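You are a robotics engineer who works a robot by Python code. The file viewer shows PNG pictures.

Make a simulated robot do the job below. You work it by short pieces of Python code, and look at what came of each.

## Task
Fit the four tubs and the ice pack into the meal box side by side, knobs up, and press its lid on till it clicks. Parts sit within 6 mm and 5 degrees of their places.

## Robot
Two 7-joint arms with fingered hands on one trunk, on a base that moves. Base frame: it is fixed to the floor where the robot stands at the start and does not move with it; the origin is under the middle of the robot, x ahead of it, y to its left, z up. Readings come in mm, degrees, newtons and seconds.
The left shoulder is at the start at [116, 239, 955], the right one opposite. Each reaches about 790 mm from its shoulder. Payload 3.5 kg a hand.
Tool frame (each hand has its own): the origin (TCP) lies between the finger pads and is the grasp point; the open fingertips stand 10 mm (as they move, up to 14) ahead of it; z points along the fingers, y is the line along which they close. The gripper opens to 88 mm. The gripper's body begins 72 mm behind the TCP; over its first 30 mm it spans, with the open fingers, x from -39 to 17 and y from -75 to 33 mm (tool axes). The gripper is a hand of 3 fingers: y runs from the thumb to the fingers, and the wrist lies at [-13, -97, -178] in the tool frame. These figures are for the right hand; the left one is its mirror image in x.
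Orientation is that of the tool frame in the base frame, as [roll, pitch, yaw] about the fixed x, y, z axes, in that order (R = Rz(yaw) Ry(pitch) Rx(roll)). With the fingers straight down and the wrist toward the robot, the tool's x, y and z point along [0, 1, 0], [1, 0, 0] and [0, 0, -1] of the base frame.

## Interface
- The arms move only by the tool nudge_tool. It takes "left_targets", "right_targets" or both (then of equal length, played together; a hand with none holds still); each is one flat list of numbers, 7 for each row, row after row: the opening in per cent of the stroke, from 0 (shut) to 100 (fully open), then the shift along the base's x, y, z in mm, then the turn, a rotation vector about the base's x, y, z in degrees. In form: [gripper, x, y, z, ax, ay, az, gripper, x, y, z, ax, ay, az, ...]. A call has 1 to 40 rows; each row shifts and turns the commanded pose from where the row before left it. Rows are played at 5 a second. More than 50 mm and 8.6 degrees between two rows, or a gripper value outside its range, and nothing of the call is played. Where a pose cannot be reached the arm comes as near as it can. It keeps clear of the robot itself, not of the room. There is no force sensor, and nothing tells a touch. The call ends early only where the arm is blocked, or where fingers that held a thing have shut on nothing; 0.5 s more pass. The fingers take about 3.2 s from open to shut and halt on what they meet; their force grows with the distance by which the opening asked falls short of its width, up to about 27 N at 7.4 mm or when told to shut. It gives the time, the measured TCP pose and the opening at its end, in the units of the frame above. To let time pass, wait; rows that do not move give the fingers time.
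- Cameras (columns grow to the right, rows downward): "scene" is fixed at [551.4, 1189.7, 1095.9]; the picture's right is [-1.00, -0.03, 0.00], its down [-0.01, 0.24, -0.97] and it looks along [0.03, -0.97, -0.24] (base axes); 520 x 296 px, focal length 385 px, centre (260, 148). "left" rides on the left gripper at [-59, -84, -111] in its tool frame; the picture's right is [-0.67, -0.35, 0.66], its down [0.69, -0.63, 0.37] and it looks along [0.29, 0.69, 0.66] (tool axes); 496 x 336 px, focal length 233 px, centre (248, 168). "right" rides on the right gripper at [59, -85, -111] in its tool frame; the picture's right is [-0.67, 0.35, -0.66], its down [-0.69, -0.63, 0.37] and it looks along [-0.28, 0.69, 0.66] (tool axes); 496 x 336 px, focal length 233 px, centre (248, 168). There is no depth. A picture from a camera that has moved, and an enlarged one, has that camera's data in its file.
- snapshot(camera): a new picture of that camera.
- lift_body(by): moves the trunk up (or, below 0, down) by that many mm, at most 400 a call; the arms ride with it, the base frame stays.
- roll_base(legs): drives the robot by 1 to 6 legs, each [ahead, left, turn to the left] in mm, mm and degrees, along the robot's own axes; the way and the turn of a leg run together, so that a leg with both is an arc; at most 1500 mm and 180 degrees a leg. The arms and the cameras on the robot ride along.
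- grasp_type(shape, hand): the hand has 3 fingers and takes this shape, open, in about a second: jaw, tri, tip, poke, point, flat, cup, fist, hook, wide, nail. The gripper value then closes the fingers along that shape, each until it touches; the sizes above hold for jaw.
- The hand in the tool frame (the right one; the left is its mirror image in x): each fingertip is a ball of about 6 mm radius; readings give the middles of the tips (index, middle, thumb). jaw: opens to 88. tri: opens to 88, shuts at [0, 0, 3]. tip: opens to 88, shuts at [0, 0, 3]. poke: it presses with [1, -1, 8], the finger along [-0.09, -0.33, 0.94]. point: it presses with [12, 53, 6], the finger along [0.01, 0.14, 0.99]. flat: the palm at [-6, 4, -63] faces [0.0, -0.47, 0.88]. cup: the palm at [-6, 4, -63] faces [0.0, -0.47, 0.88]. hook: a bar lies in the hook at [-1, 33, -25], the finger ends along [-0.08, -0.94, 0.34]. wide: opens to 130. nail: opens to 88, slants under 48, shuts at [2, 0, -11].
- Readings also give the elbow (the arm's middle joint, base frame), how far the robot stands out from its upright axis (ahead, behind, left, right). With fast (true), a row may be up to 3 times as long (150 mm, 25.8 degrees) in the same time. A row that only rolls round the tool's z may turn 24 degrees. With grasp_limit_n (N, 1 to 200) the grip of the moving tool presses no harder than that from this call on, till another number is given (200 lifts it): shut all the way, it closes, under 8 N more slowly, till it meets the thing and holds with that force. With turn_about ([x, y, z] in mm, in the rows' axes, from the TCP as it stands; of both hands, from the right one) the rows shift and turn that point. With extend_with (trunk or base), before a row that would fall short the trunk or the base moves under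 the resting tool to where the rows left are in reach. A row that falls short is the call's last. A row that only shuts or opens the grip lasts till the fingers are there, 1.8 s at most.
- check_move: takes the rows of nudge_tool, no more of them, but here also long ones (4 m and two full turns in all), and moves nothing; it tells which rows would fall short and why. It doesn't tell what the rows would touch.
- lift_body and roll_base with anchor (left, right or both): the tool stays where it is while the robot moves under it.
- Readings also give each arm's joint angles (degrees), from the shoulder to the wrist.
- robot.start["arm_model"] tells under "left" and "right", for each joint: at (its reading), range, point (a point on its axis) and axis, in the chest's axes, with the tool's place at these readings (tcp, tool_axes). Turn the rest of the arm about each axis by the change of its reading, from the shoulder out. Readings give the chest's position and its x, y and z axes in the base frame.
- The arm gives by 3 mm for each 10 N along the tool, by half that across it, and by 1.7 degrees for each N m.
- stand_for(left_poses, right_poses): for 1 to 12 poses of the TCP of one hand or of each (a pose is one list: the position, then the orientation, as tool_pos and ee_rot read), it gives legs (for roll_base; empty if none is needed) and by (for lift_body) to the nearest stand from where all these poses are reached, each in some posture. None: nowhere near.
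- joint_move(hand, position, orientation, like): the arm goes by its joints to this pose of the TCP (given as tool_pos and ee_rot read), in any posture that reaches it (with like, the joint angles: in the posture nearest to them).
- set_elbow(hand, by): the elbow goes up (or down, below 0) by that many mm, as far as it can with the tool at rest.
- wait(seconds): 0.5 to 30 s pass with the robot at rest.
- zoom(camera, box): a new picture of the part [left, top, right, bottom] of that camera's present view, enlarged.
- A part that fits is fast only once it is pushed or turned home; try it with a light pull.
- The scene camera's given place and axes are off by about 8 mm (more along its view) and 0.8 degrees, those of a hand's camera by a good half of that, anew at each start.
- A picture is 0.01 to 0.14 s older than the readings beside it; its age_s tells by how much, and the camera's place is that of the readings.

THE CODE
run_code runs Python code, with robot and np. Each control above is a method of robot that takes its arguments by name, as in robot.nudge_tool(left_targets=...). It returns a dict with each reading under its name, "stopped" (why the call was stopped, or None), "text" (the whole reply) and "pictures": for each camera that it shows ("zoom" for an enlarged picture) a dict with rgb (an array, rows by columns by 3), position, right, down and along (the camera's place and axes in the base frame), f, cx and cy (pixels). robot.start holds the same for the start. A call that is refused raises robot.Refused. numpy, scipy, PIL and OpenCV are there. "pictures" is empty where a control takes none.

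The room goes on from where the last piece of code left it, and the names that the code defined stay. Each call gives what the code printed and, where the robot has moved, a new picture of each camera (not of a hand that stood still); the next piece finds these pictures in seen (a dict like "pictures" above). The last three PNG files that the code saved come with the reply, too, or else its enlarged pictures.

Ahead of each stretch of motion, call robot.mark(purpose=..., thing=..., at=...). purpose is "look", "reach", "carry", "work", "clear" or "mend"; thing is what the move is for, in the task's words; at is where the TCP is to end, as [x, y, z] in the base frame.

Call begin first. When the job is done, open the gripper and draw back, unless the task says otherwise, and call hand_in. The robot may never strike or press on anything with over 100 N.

Request:
begin()

```text
The code runs in /workdir/runs/start0.
clock: 0.0
left_tool_pos: [357.6, 418.2, 1042.1]
left_ee_rot: [-179.9, 0.1, 89.9]
left_finger_gap: 87.7
left_shape: jaw
left_fingertips: [[-4.4, 49.2, 1.6], [9.1, 50.1, 3.7], [-0.9, -49.7, 1.8]]
left_joint angles: [-36.8, 89.6, 113.7, 116.9, 152.7, -126.4, 72.3]
left_elbow: [87.0, 535.0, 1013.5]
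right_tool_pos: [449.5, 86.3, 1111.5]
right_ee_rot: [-179.9, 0.1, 90.0]
right_finger_gap: 87.4
right_shape: jaw
right_fingertips: [[4.6, 49.0, 1.9], [-8.6, 49.6, 3.1], [-0.7, -50.4, 1.4]]
right_joint angles: [169.9, 35.5, -87.6, 82.7, -107.1, 112.9, -135.3]
right_elbow: [309.6, -209.2, 1232.4]
trunk travel left (down, up): [-61.0, 393.0]
robot x, y, heading: [-1.0, -2.3, 0.2]
stands out: [513.0, 246.0, 606.0, 285.0]
chest position: [92.5, 2.1, 961.2]
chest axes: [[0.918, -0.0007, -0.3967], [0.0, 1.0, -0.0019], [0.3967, 0.0017, 0.918]]
at 0 s; pictures: scene, right, left
```

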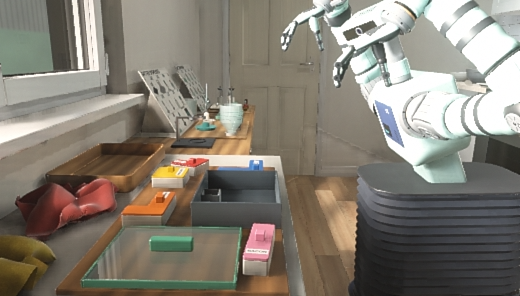

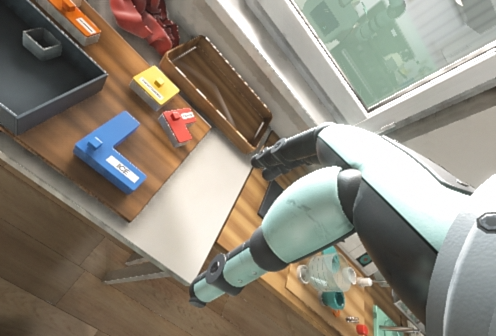

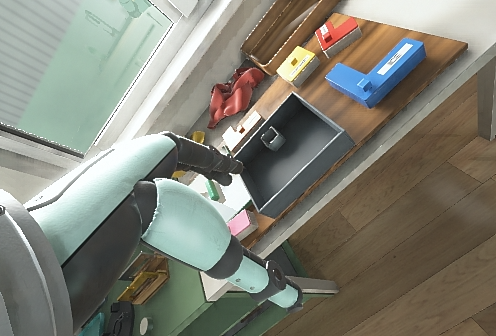

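```python
print(robot.start.keys())
print(robot.start['text'])
print(robot.start['arm_model'])
for k,p in robot.start['pictures'].items():
    print(k,{a:b for a,b in p.items() if a!='rgb'})
z1=robot.zoom(camera='scene',box=[60,140,300,296])
z2=robot.zoom(camera='right',box=[0,0,230,210])
z3=robot.zoom(camera='left',box=[190,10,440,250])
for z in (z1,z2,z3):
    p=z['pictures']['zoom'];print(p['rgb'].shape,{a:b for a,b in p.items() if a!='rgb'})
```

```text
dict_keys(['stopped', 'text', 'clock', 'left_tool_pos', 'left_ee_rot', 'left_finger_gap', 'left_shape', 'left_fingertips', 'left_joint angles', 'left_elbow', 'right_tool_pos', 'right_ee_rot', 'right_finger_gap', 'right_shape', 'right_fingertips', 'right_joint angles', 'right_elbow', 'trunk travel left (down, up)', 'robot x, y, heading', 'stands out', 'chest position', 'chest axes', 'pictures', 'arm_model'])
clock: 0.0
left_tool_pos: [357.6, 418.2, 1042.1]
left_ee_rot: [-179.9, 0.1, 89.9]
left_finger_gap: 87.7
left_shape: jaw
left_fingertips: [[-4.4, 49.2, 1.6], [9.1, 50.1, 3.7], [-0.9, -49.7, 1.8]]
left_joint angles: [-36.8, 89.6, 113.7, 116.9, 152.7, -126.4, 72.3]
left_elbow: [87.0, 535.0, 1013.5]
right_tool_pos: [449.5, 86.3, 1111.5]
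right_ee_rot: [-179.9, 0.1, 90.0]
right_finger_gap: 87.4
right_shape: jaw
right_fingertips: [[4.6, 49.0, 1.9], [-8.6, 49.6, 3.1], [-0.7, -50.4, 1.4]]
right_joint angles: [169.9, 35.5, -87.6, 82.7, -107.1, 112.9, -135.3]
right_elbow: [309.6, -209.2, 1232.4]
trunk travel left (down, up): [-61.0, 393.0]
robot x, y, heading: [-1.0, -2.3, 0.2]
stands out: [513.0, 246.0, 606.0, 285.0]
chest position: [92.5, 2.1, 961.2]
chest axes: [[0.918, -0.0007, -0.3967], [0.0, 1.0, -0.0019], [0.3967, 0.0017, 0.918]]
{'left': {'at': [-36.77, 89.6, 113.66, 116.86, 152.69, -126.4, 72.33], 'range': [[-66.0, 170.0], [-23.0, 147.0], [-147.0, 147.0], [2.0, 144.0], [-164.0, 164.0], [-164.0, 164.0], [-172.0, 172.0]], 'point': [[36.1, 171.2, 0.4], [24.1, 237.4, 4.3], [7.6, 326.1, 9.0], [-25.0, 532.7, 48.1], [-3.4, 516.0, 140.1], [46.8, 427.2, 305.5], [94.7, 427.3, 278.5]], 'axis': [[0.0018, -0.9548, -0.2972], [0.803, 0.1785, -0.5686], [0.1817, -0.982, -0.0515], [0.9633, 0.1883, -0.1914], [-0.2584, 0.457, -0.8511], [-0.8415, -0.2617, -0.4727], [-0.8704, -0.0015, 0.4923]], 'slides': [False, False, False, False, False, False, False], 'tcp': [206.6, 414.9, 181.1], 'tool_axes': [[-0.0002, 1.0, 0.0028], [0.917, -0.0009, 0.3989], [0.3989, 0.0026, -0.917]]}, 'right': {'at': [169.92, 35.52, -87.59, 82.74, -107.06, 112.92, -135.32], 'range': [[-66.0, 170.0], [-23.0, 147.0], [-147.0, 147.0], [2.0, 144.0], [-164.0, 164.0], [-164.0, 164.0], [-172.0, 172.0]], 'point': [[36.3, -174.8, -0.2], [39.7, -230.6, 37.5], [54.4, -232.9, 126.6], [89.0, -209.5, 335.2], [96.7, -123.5, 377.0], [103.1, 68.7, 405.9], [151.0, 68.8, 378.8]], 'axis': [[-0.0004, -0.9558, 0.2939], [0.9852, -0.0507, -0.1637], [0.1626, -0.0259, 0.9864], [-0.9866, 0.0087, 0.1628], [0.0333, 0.9884, 0.1485], [0.1351, 0.6179, -0.7746], [0.8706, 0.0023, -0.4921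]], 'slides': [False, False, False, False, False, False, False], 'tcp': [262.9, 81.9, 281.5], 'tool_axes': [[-0.0012, 1.0, 0.0026], [0.9169, 0.0, 0.3991], [0.3991, 0.0029, -0.9169]]}}
scene {'position': array([ 551.4, 1189.7, 1095.9]), 'right': array([-0.9996, -0.0298,  0.    ]), 'down': array([-0.0072,  0.2425, -0.9701]), 'along': array([ 0.0289, -0.9697, -0.2426]), 'f': 385.3, 'cx': 260.0, 'cy': 148.0, 'age_s': 0.042}
right {'position': array([ 363. ,  146.3, 1223.3]), 'right': array([ 0.3498, -0.6688,  0.656 ]), 'down': array([-0.6302, -0.6862, -0.3634]), 'along': array([ 0.6932, -0.2862, -0.6615]), 'f': 232.7, 'cx': 248.0, 'cy': 168.0, 'age_s': 0.026}
left {'position': array([ 273.5,  359.6, 1152.5]), 'right': array([-0.349 , -0.6697, -0.6556]), 'down': array([-0.6293,  0.6858, -0.3655]), 'along': array([ 0.6944,  0.285 , -0.6608]), 'f': 232.7, 'cx': 248.0, 'cy': 168.0, 'age_s': 0.038}
(296, 520, 3) {'position': array([ 551.4, 1189.7, 1095.9]), 'right': array([-0.9996, -0.0298,  0.    ]), 'down': array([-0.0072,  0.2425, -0.9701]), 'along': array([ 0.0289, -0.9697, -0.2426]), 'f': 731.0, 'cx': 411.8, 'cy': 15.2, 'age_s': 0.042}
(336, 496, 3) {'position': array([ 363. ,  146.3, 1223.3]), 'right': array([ 0.3498, -0.6688,  0.656 ]), 'down': array([-0.6302, -0.6862, -0.3634]), 'along': array([ 0.6932, -0.2862, -0.6615]), 'f': 372.3, 'cx': 396.8, 'cy': 268.8, 'age_s': 0.026}
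(336, 496, 3) {'position': array([ 273.5,  359.6, 1152.5]), 'right': array([-0.349 , -0.6697, -0.6556]), 'down': array([-0.6293,  0.6858, -0.3655]), 'along': array([ 0.6944,  0.285 , -0.6608]), 'f': 325.8, 'cx': 154.2, 'cy': 221.2, 'age_s': 0.038}
at 0 s; pictures: 002_zoom.png, 003_zoom.png, 004_zoom.png
```

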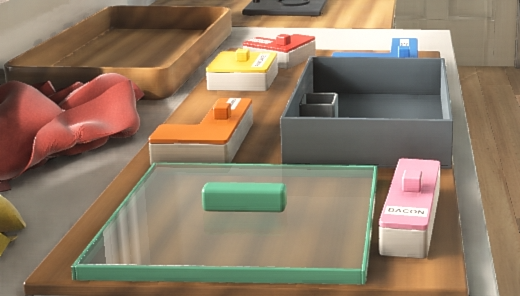

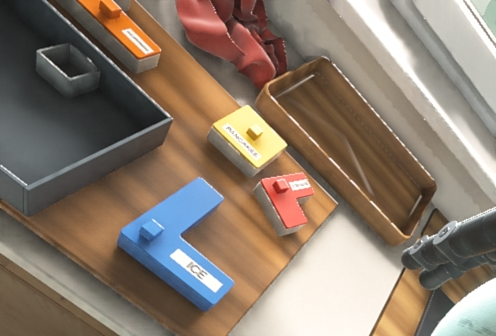

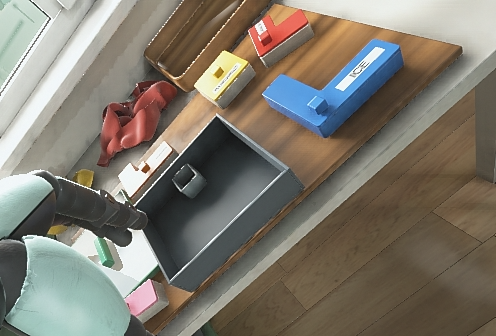

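```python
import cv2, os
from PIL import Image, ImageDraw
from scipy.spatial.transform import Rotation as Rot
def proj(p,X):
    X=np.asarray(X,float); d=X-p['position']
    z=d@p['along']
    return np.stack([p['cx']+p['f']*(d@p['right'])/z, p['cy']+p['f']*(d@p['down'])/z],-1)
def ray(p,uv):
    d=p['along']+p['right']*(uv[0]-p['cx'])/p['f']+p['down']*(uv[1]-p['cy'])/p['f']
    return d/np.linalg.norm(d)
def onz(p,uv,z):
    d=ray(p,uv); return p['position']+d*(z-p['position'][2])/d[2]
def tri(obs):
    A=np.zeros((3,3));b=np.zeros(3)
    for p,uv in obs:
        d=ray(p,uv);M=np.eye(3)-np.outer(d,d);A+=M;b+=M@p['position']
    X=np.linalg.solve(A,b)
    return X,[float(np.linalg.norm(np.cross(X-p['position'],ray(p,uv)))) for p,uv in obs]
def mosaic(cam,box,s=5):
    W,H=(520,296) if cam=='scene' else (496,336)
    f0=385.3 if cam=='scene' else 232.7
    l,t,r,b=box
    out=np.zeros(((b-t)*s,(r-l)*s,3),np.uint8)
    w,h=W/s,H/s
    P=None
    nx=int(np.ceil((r-l)/(w-3)));ny=int(np.ceil((b-t)/(h-3)))
    for i in range(nx):
        for j in range(ny):
            x0=min(l+i*(w-3),W-w);y0=min(t+j*(h-3),H-h)
            p=robot.zoom(camera=cam,box=[x0,y0,x0+w,y0+h])['pictures']['zoom']
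            if P is None:
                P={k:v for k,v in p.items() if k!='rgb'}
                P['f']=f0*s;P['cx']=(W/2-l)*s;P['cy']=(H/2-t)*s
            k=P['f']/p['f']
            M=np.array([[k,0,P['cx']-k*p['cx']+0.5*k-0.5],[0,k,P['cy']-k*p['cy']+0.5*k-0.5]])
            im=cv2.warpAffine(np.ascontiguousarray(p['rgb']),M,(out.shape[1],out.shape[0]),flags=cv2.INTER_LINEAR)
            m=cv2.warpAffine(np.full((H,W),255,np.uint8),M,(out.shape[1],out.shape[0]))==255
            out[m]=im[m]
    P['rgb']=out
    return P
def save(im,name):
    Image.fromarray(im).save(name)
R0=mosaic('right',[0,0,230,230],5)
L0=mosaic('left',[190,0,480,260],5)
S0=mosaic('scene',[50,140,310,296],6)
save(R0['rgb'],'R0.png');save(L0['rgb'],'L0.png');save(S0['rgb'],'S0.png')
```

```text
at 0 s; pictures: R0.png, L0.png, S0.png
```

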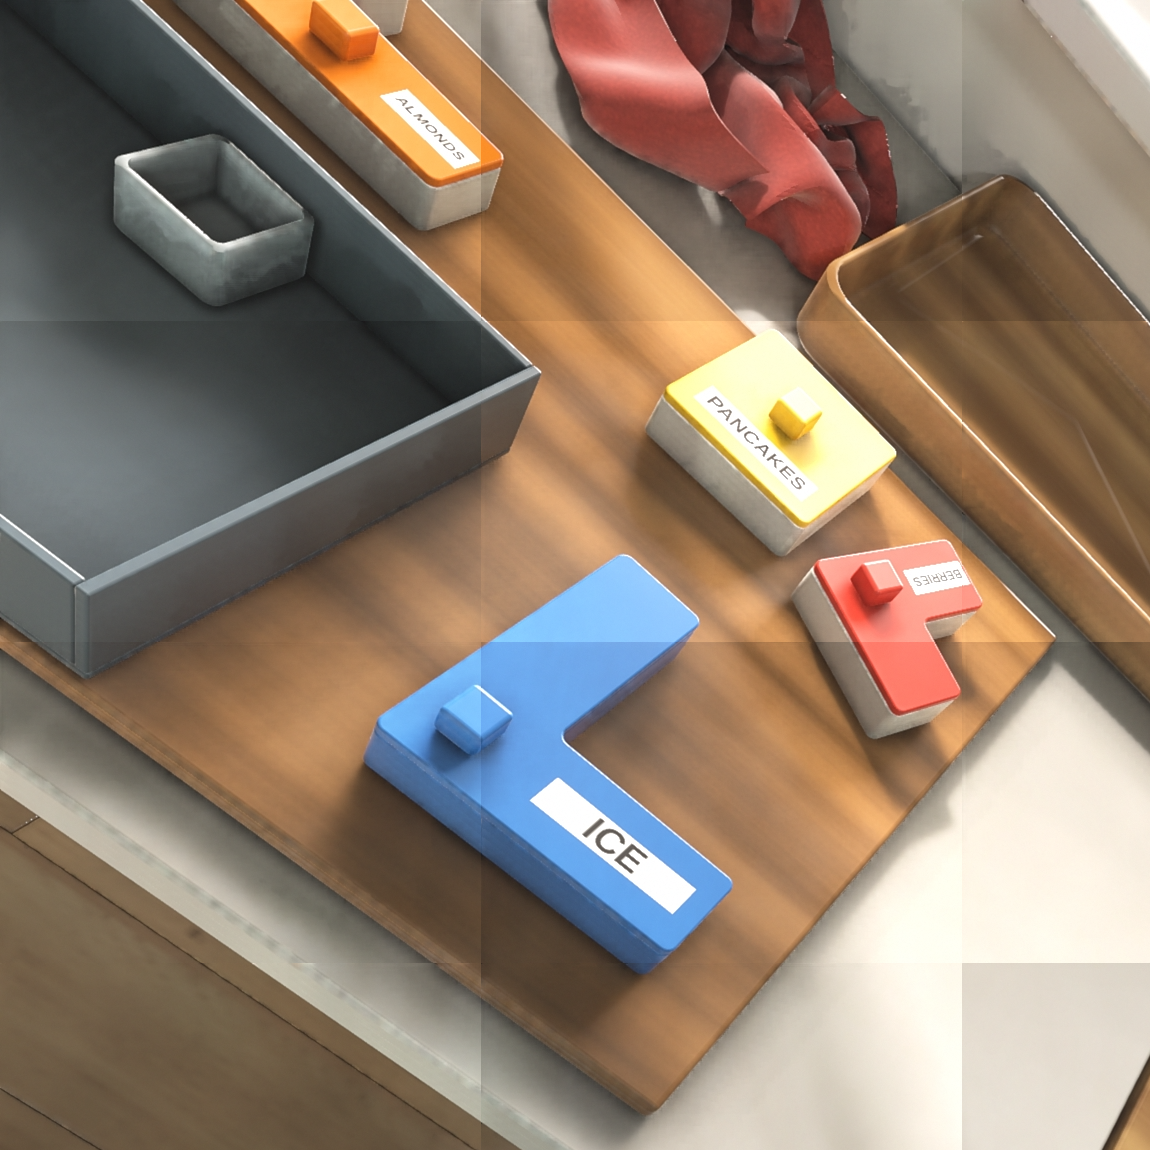

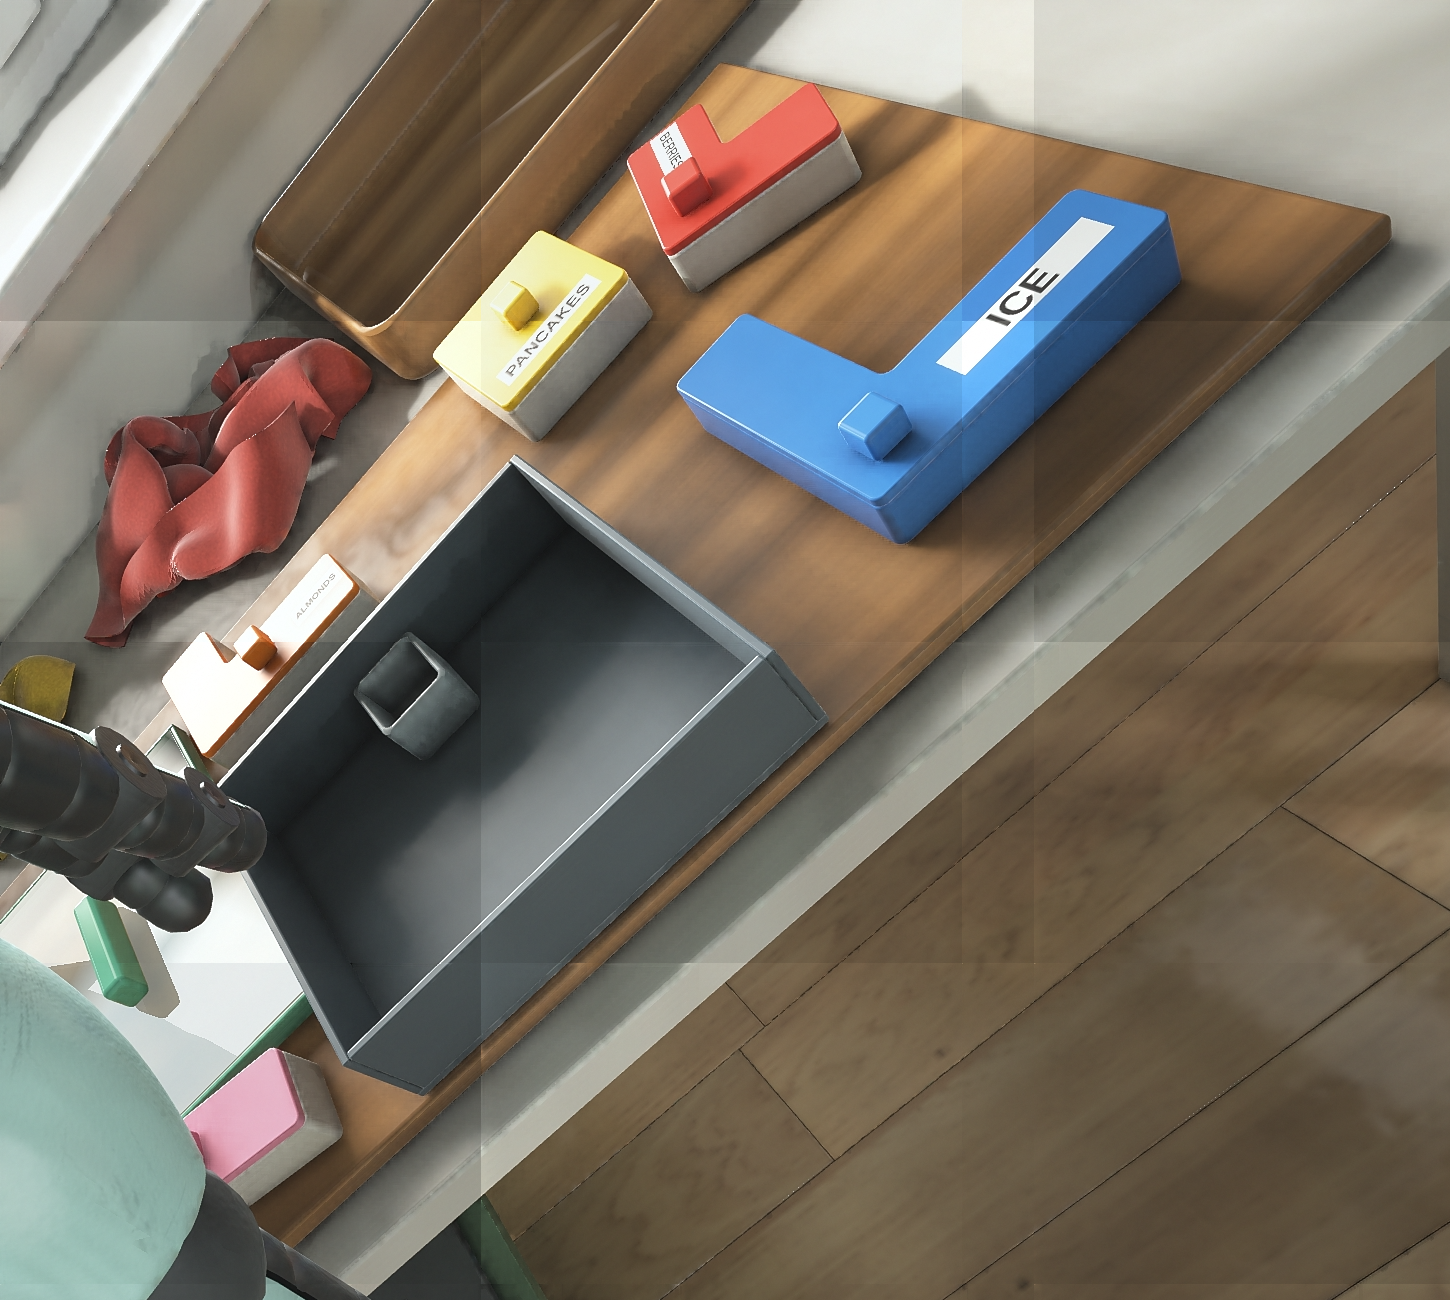

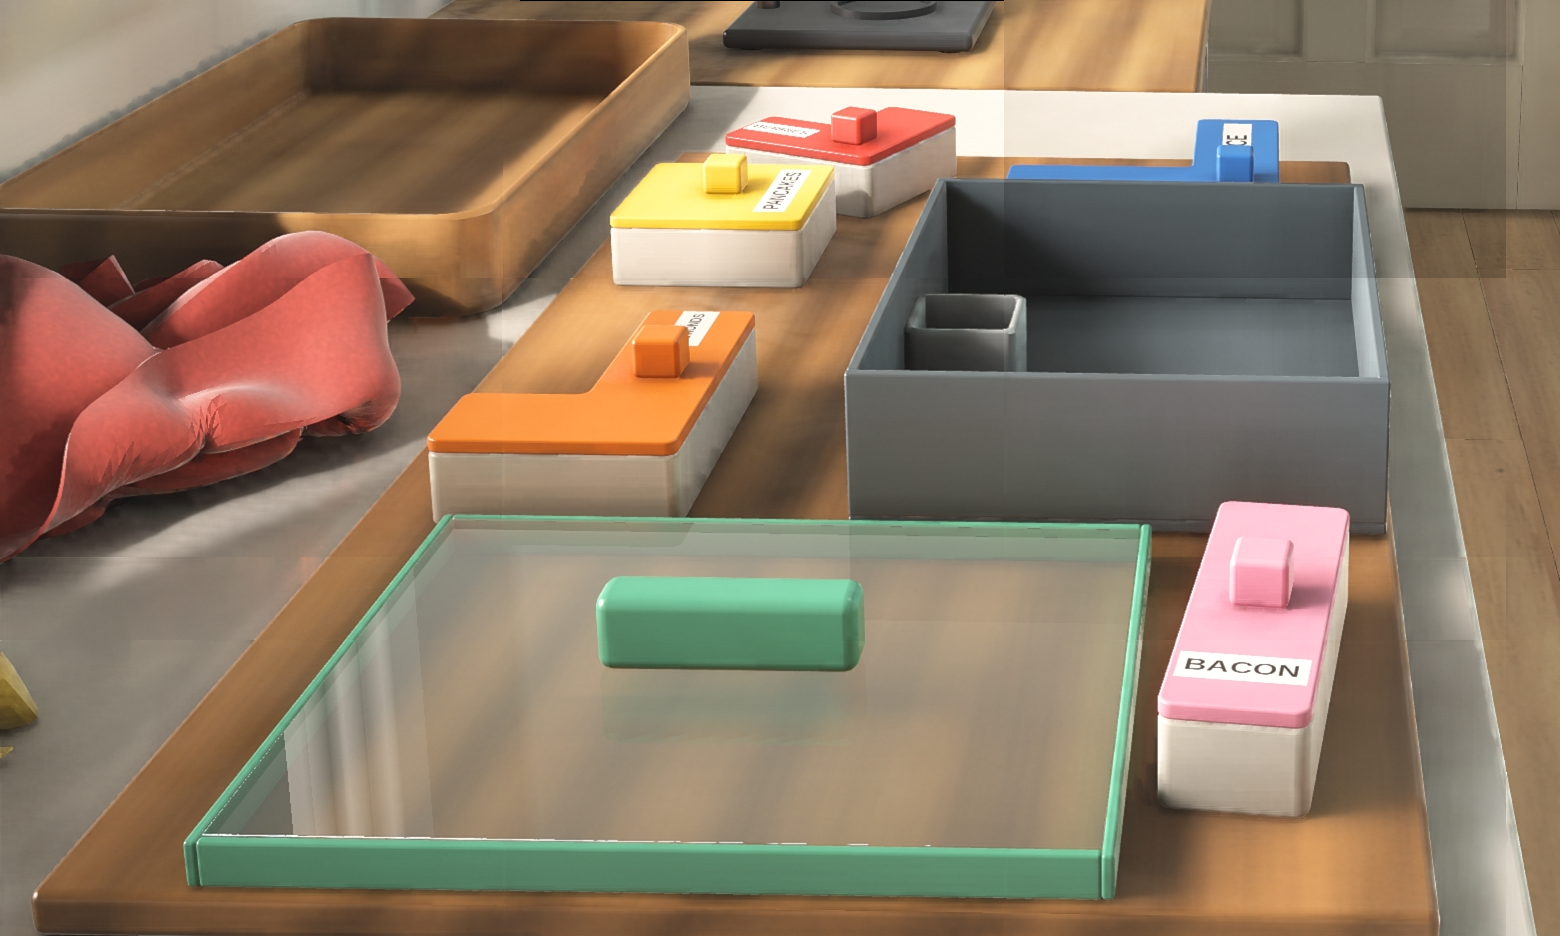

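```python
C={'R':R0,'L':L0,'S':S0}
pts={
'boxFR':{'R':(540,372),'L':(513,457),'S':(938,180)},
'boxNR':{'R':(85,590),'L':(773,651),'S':(1364,185)},
'boxNL':{'L':(346,1064),'S':(1389,381)},
'boxNRb':{'R':(88,678),'L':(828,720)},
'boxNLb':{'L':(428,1096),'S':(1386,533)},
'brdFR':{'R':(1055,636),'L':(720,64),'S':(680,152)},
'brdNR':{'R':(652,1108),'L':(1391,215),'S':(1349,162)},
'yFL':{'R':(773,327),'L':(431,352),'S':(609,222)},
'yNL':{'R':(662,391),'L':(507,408),'S':(803,223)},
'yNR':{'R':(803,524),'L':(627,268),'S':(836,165)},
'yFR':{'R':(898,452),'L':(538,229),'S':(656,163)},
'iceC':{'R':(374,722),'L':(879,503)},
'iceA1':{'R':(624,552),'L':(675,387),'S':(1005,180)},
'iceA2':{'R':(702,622),'L':(741,312),'S':(1012,165)},
'iceB1':{'R':(735,883),'L':(1074,187),'S':(1200,120)},
'iceB2':{'R':(668,953),'L':(1170,209),'S':(1279,121)},
}
for k,o in pts.items():
    X,e=tri([(C[c],uv) for c,uv in o.items()]);print(k,X.round(1),np.round(e,1))
    if len(o)==3: print('   RL',tri([(C[c],o[c]) for c in 'RL'])[0].round(1))
```

```text
boxFR [698.1 323.1 818. ] [5.6 3.7 8.9]
   RL [695.9 323.9 813.8]
boxNR [527.6 318.7 818. ] [6.2 3.7 9.8]
   RL [521.8 319.2 818.3]
boxNL [525.  527.2 820.7] [7.9 7.9]
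boxNRb [522.6 319.  764.2] [1.5 1.5]
boxNLb [524.2 526.  769.3] [8.8 8.8]
brdFR [863.4 107.5 762.2] [6.3 4.  9.9]
   RL [862.2 107.4 756.8]
brdNR [530.5  99.3 760.9] [ 7.7  3.  10.6]
   RL [523.4 101.7 763.3]
yFL [836.5 307.6 794.6] [5.3 2.5 7.7]
   RL [832.6 307.7 792.8]
yNL [757.  305.7 793.8] [5.5 3.4 8.7]
   RL [754.5 306.2 790.2]
yNR [759.7 227.1 794.5] [6.1 2.7 8.8]
   RL [754.  227.6 793.6]
yFR [839.3 229.1 794.4] [5.4 3.7 8.9]
   RL [838.2 229.4 789.6]
iceC [557.1 256.2 791.3] [1.3 1.3]
iceA1 [679.3 258.3 796.6] [ 6.4  5.  11.1]
   RL [677.  259.  790.8]
iceA2 [682.7 220.2 793.1] [6.6 3.  9.2]
   RL [679.  220.8 790.3]
iceB1 [603.7 136.2 791.6] [6.7 2.6 9.2]
   RL [597.9 137.6 791.8]
iceB2 [565.9 135.3 792. ] [7.5 1.7 9.1]
   RL [558.9 137.4 794.7]
at 0 s; pictures: none, as the robot has not moved
```

```python
from scipy.optimize import least_squares
def adj(p,c):
    # c: 6 params in the camera's own frame (dt mm, drot deg)
    Rm=np.stack([p['right'],p['down'],p['along']],1)
    U,_,Vt=np.linalg.svd(Rm);Rm=U@Vt
    q=dict(p);q['position']=p['position']+Rm@np.asarray(c[:3])
    R2=Rm@Rot.from_rotvec(np.radians(c[3:6])).as_matrix()
    q['right'],q['down'],q['along']=R2.T
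    return q
keys=list(pts)
grp={k:('rim' if k in('boxFR','boxNR','boxNL') else 'brd' if k[:3]=='brd' or k[-1]=='b' else 'top') for k in keys}
X0=np.array([tri([(C[c],uv) for c,uv in pts[k].items()])[0] for k in keys])
def res(v):
    cs={c:adj(C[c],v[6*i:6*i+6]) for i,c in enumerate('RLS')}
    zz=dict(rim=v[18],brd=v[19],top=v[20])
    r=[v[:3]/2.5,v[3:6]/.3,v[6:9]/2.5,v[9:12]/.3,v[12:15]/np.array([5,5,8]),v[15:18]/.55]
    for i,k in enumerate(keys):
        X=np.r_[v[21+2*i:23+2*i],zz[grp[k]]]
        for c,uv in pts[k].items(): r.append((proj(cs[c],X)-uv)/2)
    return np.concatenate(r)
s=least_squares(res,np.r_[np.zeros(18),818,762,792,X0[:,:2].ravel()],loss='soft_l1')
v=s.x;print(v[:18].reshape(3,6).round(2),v[18:21],s.cost)
for i,k in enumerate(keys):print(k,v[21+2*i:23+2*i].round(1))
cal={c:v[6*i:6*i+6] for i,c in enumerate('RLS')}
def ortho(p,z,xr=(490,890),yr=(80,800),s=2):
    # picture: up = +x, left = +y
    xs=xr[1]-(np.arange(int((xr[1]-xr[0])*s))+.5)/s; ys=yr[1]-(np.arange(int((yr[1]-yr[0])*s))+.5)/s
    Y,X=np.meshgrid(ys,xs);P=np.stack([X,Y,np.full_like(X,z)],-1)
    uv=(proj(p,P)-.5).astype(np.float32)
    im=cv2.remap(np.ascontiguousarray(p['rgb']),uv[...,0],uv[...,1],cv2.INTER_LINEAR)
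    for x in range(int(np.ceil(xr[0]/50))*50,int(xr[1]),50):
        r=int((xr[1]-x)*s);cv2.line(im,(0,r),(12,r),(255,255,0),1);cv2.putText(im,str(x),(14,r+4),0,.4,(255,255,0),1)
    for y in range(int(np.ceil(yr[0]/50))*50,int(yr[1]),50):
        c=int((yr[1]-y)*s);cv2.line(im,(c,0),(c,12),(255,255,0),1);cv2.putText(im,str(y),(c-12,24),0,.4,(255,255,0),1)
    return im
for c in 'RLS': save(ortho(adj(C[c],cal[c]),v[20]),f'o{c}.png')
```

```text
[[-0.54 -1.58  0.21  0.17  0.19  0.05]
 [ 0.62 -1.91 -0.92  0.41 -0.02  0.1 ]
 [ 5.68  4.41 -3.47  0.44  0.6  -0.53]] [824.94212066 772.3732691  801.90015859] 19.656387866224758
boxFR [689.2 320.1]
boxNR [520.9 316.8]
boxNL [517.1 522.4]
boxNRb [521.8 316.5]
boxNLb [516.8 521.7]
brdFR [849.6 109.1]
brdNR [521.8 103. ]
yFL [825.9 304.9]
yNL [747. 303.]
yNR [749.3 225.9]
yFR [828.  227.5]
iceC [554.2 254.5]
iceA1 [671.1 256.9]
iceA2 [672.8 219.7]
iceB1 [593.9 138.4]
iceB2 [557.  137.7]
at 0 s; pictures: oR.png, oL.png, oS.png
```

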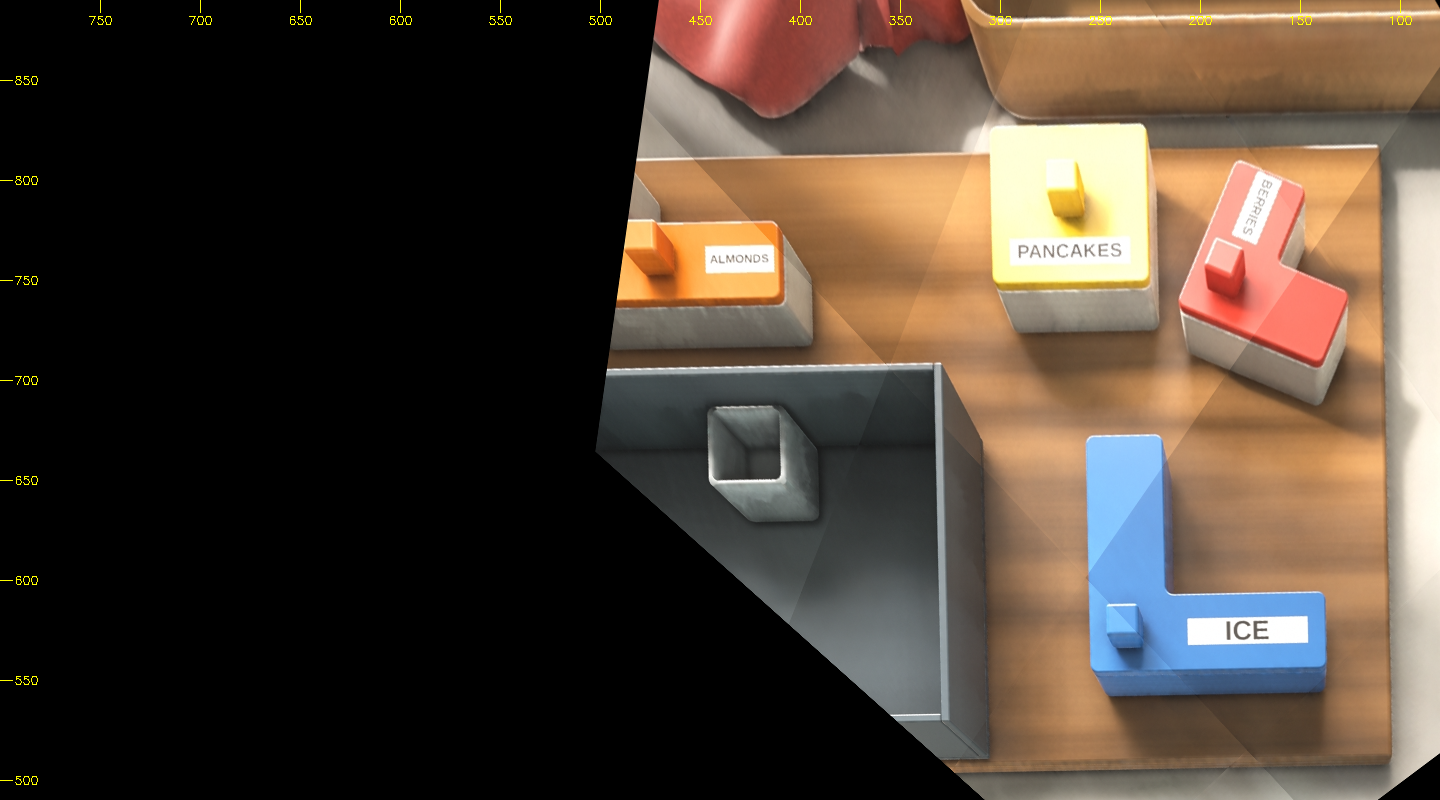

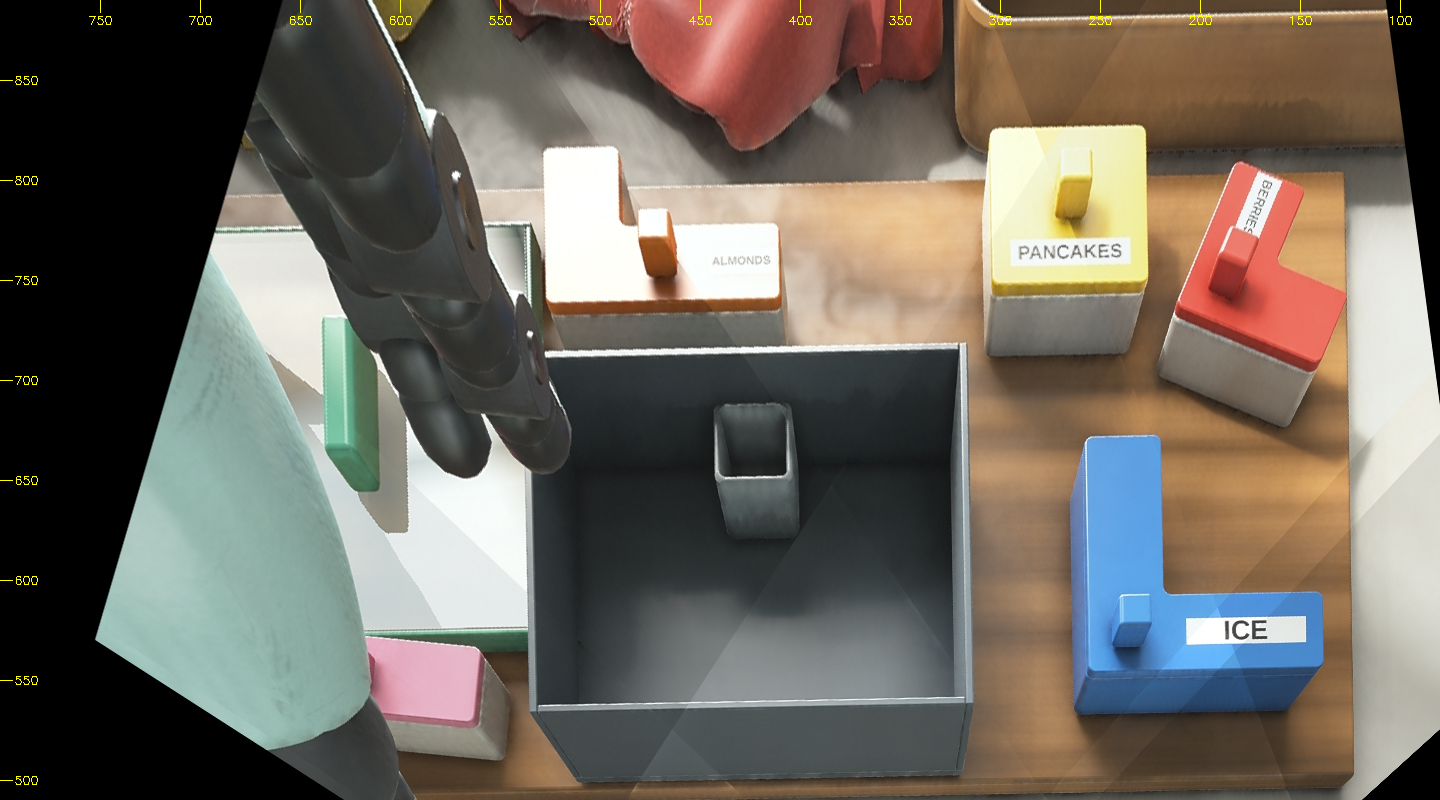

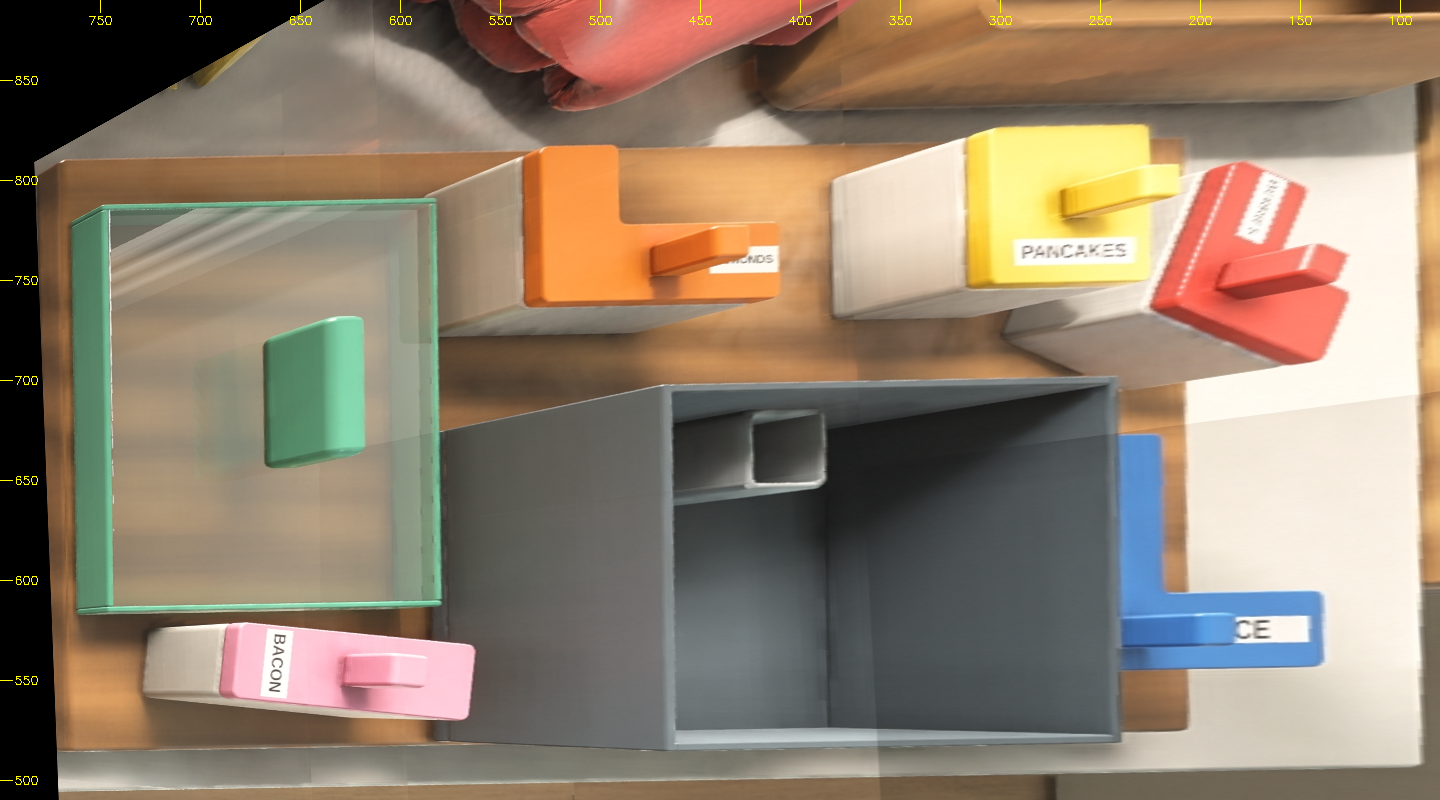

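```python
# cells (row down = -x, col right = -y) as they lie now; first cell = knob cell
shapes={'I':[(0,0),(-1,0),(-2,0),(0,1),(0,2)],'O':[(0,0),(0,1),(0,-1),(-1,-1)],'Y':[(0,0),(0,1),(1,0),(1,1)],'R':[(0,0),(-1,0),(0,1)],'P':[(0,0),(0,1),(0,-1)]}
def rot(c,k):
    for _ in range(k): c=[(-b,a) for a,b in c]   # ccw seen from above
    return c
sols=[]
def rec(names,used,cur):
    if not names: sols.append(dict(cur));return
    n=names[0];seenp=set()
    for k in range(4):
        for r in range(4):
            for c in range(5):
                cl=[(r+a,c+b) for a,b in rot(shapes[n],k)]
                f=frozenset(cl)
                if f in seenp or any(not(0<=a<4 and 0<=b<5) for a,b in cl) or f&used: continue
                seenp.add(f);cur[n]=(k,cl);rec(names[1:],used|f,cur);del cur[n]
rec(list(shapes),frozenset([(0,2)]),{})
for s_ in sols:
    g=[['#']*5 for _ in range(4)]
    for n,(k,cl) in s_.items():
        for i,(a,b) in enumerate(cl): g[a][b]=n if i==0 else n.lower()
    print('\n'.join(' '.join(r) for r in g),{n:k*90 for n,(k,cl) in s_.items()},'\n')
S1=mosaic('scene',[260,0,520,200],4);save(S1['rgb'],'S1.png')
```

```text
i o # r R
i o O o r
I i i Y y
p P p y y {'I': 0, 'O': 0, 'Y': 0, 'R': 180, 'P': 0}
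at 0 s; pictures: S1.png
```

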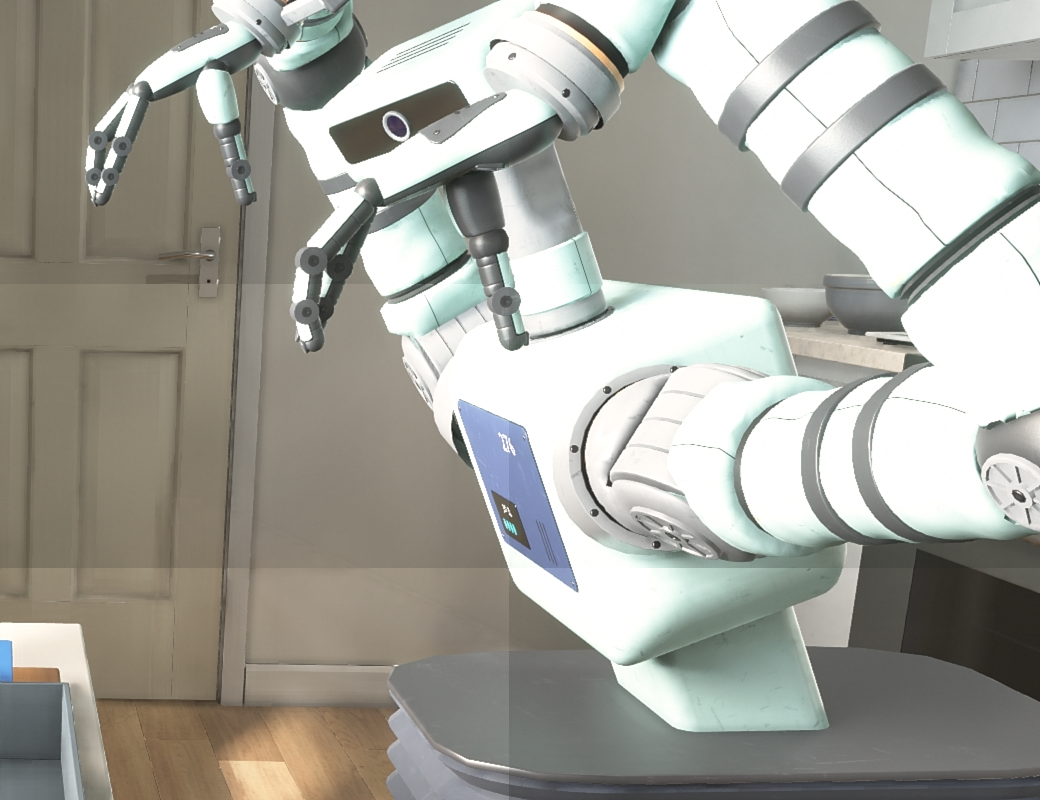

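```python
ST=dict(robot.start)
def Rpsi(psi,tilt=0): 
    return Rot.from_euler('xyz',[180,0,90+psi],degrees=True)*Rot.from_euler('x',tilt,degrees=True)
def cur(h): return np.array(ST[h+'_tool_pos'],float),Rot.from_euler('xyz',ST[h+'_ee_rot'],degrees=True)
def longrows(h,wps,off=(0,0,0),g=50):
    p,R=cur(h);rows=[]
    for q,Rq in wps:
        q=np.array(q,float)-off
        rows+=[g,*(q-p),*np.degrees((Rq*R.inv()).as_rotvec())];p,R=q,Rq
    return [float(x) for x in rows]
P=lambda x,y,z,psi:[x,y,z,180,0,90+psi]
rp=[P(574,237,812,0),P(583,499,815,0),P(788,266,812,0),P(563,360,815,0),P(757,187,812,67),P(665,343,815,-89)]
lp=[P(555,622,812,-95),P(543,460,815,-89),P(760,470,812,0),P(623,420,815,0),P(700,630,795,-89),P(603,420,840,0)]
print(robot.stand_for(left_poses=lp,right_poses=rp)['text'])
print(robot.stand_for(left_poses=lp+rp)['text'])
print(robot.stand_for(left_poses=lp,right_poses=rp[:4]+[P(757,187,812,157),P(665,343,815,0)])['text'])
for off in [(150,400,0),(180,330,0)]:
    w=[((574,237,880),Rpsi(0)),((574,237,812),Rpsi(0)),((583,499,880),Rpsi(0)),((583,499,815),Rpsi(0)),((757,187,880),Rpsi(67)),((757,187,812),Rpsi(67)),((700,260,880),Rpsi(-10)),((665,343,880),Rpsi(-89)),((665,343,815),Rpsi(-89))]
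    print(robot.check_move(right_targets=longrows('right',w,off))['text'])
```

```text
legs: [[150.0, 300.0, 0.0]]
by: 0.0
legs: [[225.0, 225.0, 0.0], [0.0, 0.0, -15.0]]
by: 200.0
legs: [[300.0, 450.0, 0.0]]
by: 200.0
right hand would fall short: row 1, 2, 3, 4, 5, 6, 7, 8, 9 (row 1: the arm would meet the robot's body; short by 245.0 mm and 0.0 degrees; another posture of the arm reaches the last pose; with extend_with the robot looks for a place from which the rows are in reach)
right fingertips at the last pose, as now bent (base frame): [[520.0, -107.0, 816.0], [506.0, -109.0, 815.0], [513.0, -8.0, 816.0]]
right hand would fall short: row 1, 2, 3, 4, 5, 6, 7, 8, 9 (row 1: the arm would meet the robot's body; short by 219.0 mm and 0.0 degrees; another posture of the arm reaches the last pose; with extend_with the robot looks for a place from which the rows are in reach)
right fingertips at the last pose, as now bent (base frame): [[490.0, -37.0, 816.0], [476.0, -39.0, 815.0], [483.0, 62.0, 816.0]]
at 0 s; pictures: scene
```

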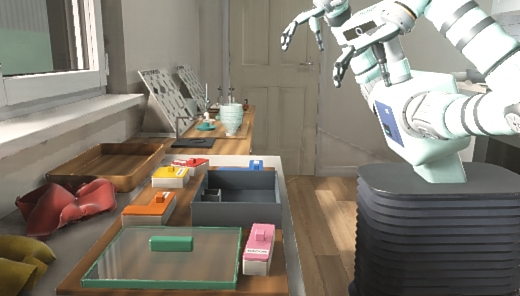

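```python
AM=robot.start['arm_model']
def fk(h,q):
    m=AM[h];R=np.eye(3);t=np.zeros(3);ps=[];ax=[]
    for i in range(7):
        a=np.array(m['axis'][i]);a/=np.linalg.norm(a);p=np.array(m['point'][i])
        ps.append(R@p+t);ax.append(R@a)
        Ri=cv2.Rodrigues(a*np.radians(q[i]-m['at'][i]))[0]
        t=R@(p-Ri@p)+t;R=R@Ri
    return R@np.array(m['tcp'])+t,R@np.array(m['tool_axes']).T,np.array(ps),np.array(ax)
CH0=(np.array(robot.start['chest position']),np.array(robot.start['chest axes']).T)
def ik(h,pos,Rt,q0,off=(0,0,0),CH=CH0,it=80):
    cp,cR=CH;pt=cR.T@(np.array(pos)-off-cp);Rg=cR.T@Rt.as_matrix()
    rg=np.array(AM[h]['range']);q=np.array(q0,float)
    for _ in range(it):
        p,R,ps,ax=fk(h,q)
        e=np.r_[pt-p,200*Rot.from_matrix(Rg@R.T).as_rotvec()]
        if np.linalg.norm(e)<.3:break
        J=np.vstack([np.cross(ax,p-ps).T,200*ax.T])
        dq=np.degrees(J.T@np.linalg.solve(J@J.T+200*np.eye(6),e))
        q=np.clip(q+dq*min(1,15/np.abs(dq).max()),rg[:,0]+3,rg[:,1]-3)
    return q,np.linalg.norm(e),(cR@ps.T).T+cp+off
rng=np.random.default_rng(0)
def allik(h,pos,Rt,off,n=30):
    rg=np.array(AM[h]['range']);o=[]
    for _ in range(n):
        q,e,ps=ik(h,pos,Rt,rng.uniform(rg[:,0],rg[:,1]),off)
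        if e<1:o.append((q,ps))
    return sorted(o,key=lambda a:a[0][0])
off=np.array([170,350,0])
for pos,psi in [((574,237,880),0),((583,499,815),0),((757,187,812),67),((665,343,815),-89)]:
    print(pos,psi)
    for q,ps in allik('right',pos,Rpsi(psi),off): print('  ',q.round(0),'elbow',ps[3].round(0),'wr',ps[5].round(0))
```

```text
(574, 237, 880) 0
(583, 499, 815) 0
   [ 125.   12.  -76.  105. -161.  129. -109.] elbow [ 602.  224. 1014.] wr [486. 486. 993.]
   [ 130.   13.  -80.  105.  111. -122.  161.] elbow [ 597.  225. 1038.] wr [486. 486. 993.]
   [ 136.   14.  -85.  105. -143.  112.  -95.] elbow [ 587.  228. 1067.] wr [486. 486. 993.]
   [ 137.   14.  -85.  105.  111. -111.  158.] elbow [ 585.  228. 1072.] wr [486. 486. 993.]
   [ 140.   14.  -88.  105. -137.  106.  -91.] elbow [ 579.  231. 1085.] wr [486. 486. 993.]
   [ 143.   14.  -91.  105.  111. -101.  155.] elbow [ 570.  234. 1101.] wr [486. 486. 993.]
   [ 156.   13. -101.  105. -116.   83.  -79.] elbow [ 531.  249. 1149.] wr [486. 486. 993.]
   [ 160.   12. -104.  105.  113.  -77.  147.] elbow [ 514.  256. 1163.] wr [486. 486. 993.]
   [ 167.    9. -110.  105. -101.   67.  -74.] elbow [ 484.  270. 1182.] wr [486. 486. 993.]
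(757, 187, 812) 67
   [-63. 142.  87.  92. -71.  55. 132.] elbow [ 506.  -80. 1034.] wr [731.  93. 990.]
   [  67.   23.    9.  102.  124. -158.   39.] elbow [552.  53. 769.] wr [731.  93. 990.]
   [  69.   52.  -17.  102. -132.  107.  128.] elbow [539. -62. 842.] wr [731.  93. 990.]
   [  71.   57.  -23.  102. -124.   99.  132.] elbow [536. -77. 863.] wr [731.  93. 990.]
   [ 72.  58. -25. 102. 117. -97.  12.] elbow [535. -80. 870.] wr [731.  93. 990.]
   [ 73.  60. -27. 102. 117. -95.  11.] elbow [534. -85. 878.] wr [731.  93. 990.]
   [  80.   68.  -41.  102. -107.   81.  139.] elbow [ 530. -101.  922.] wr [731.  93. 990.]
   [118.  78. -94. 103. -74.  51. 139.] elbow [ 521.  -97. 1042.] wr [731.  93. 990.]
   [152.  -3. 144. 102.  67. 102.  22.] elbow [ 543.  279. 1103.] wr [731.  93. 990.]
   [ 152.   66. -144.  102.  -21.   32.  108.] elbow [ 521.  -31. 1142.] wr [731.  93. 990.]
(665, 343, 815) -89
   [ 126.   26.  -86.   89. -149.  161.  -74.] elbow [ 615.  157. 1034.] wr [651. 440. 993.]
   [ 129.   26.  -89.   89. -139.  152.  -67.] elbow [ 612.  160. 1047.] wr [651. 440. 993.]
   [ 129.   26.  -90.   89. -137.  150.  -66.] elbow [ 611.  161. 1050.] wr [651. 440. 993.]
   [ 130.   26.  -90.   89. -136.  150.  -65.] elbow [ 611.  161. 1051.] wr [651. 440. 993.]
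   [ 130.   26.  -91.   89. -136.  149.  -65.] elbow [ 610.  161. 1052.] wr [651. 440. 993.]
   [ 134.   25.  -96.   89. -124.  139.  -59.] elbow [ 603.  168. 1072.] wr [651. 440. 993.]
   [ 144.   23. -108.   89. -104.  123.  -52.] elbow [ 582.  187. 1110.] wr [651. 440. 993.]
at 0 s; pictures: none, as the robot has not moved
```

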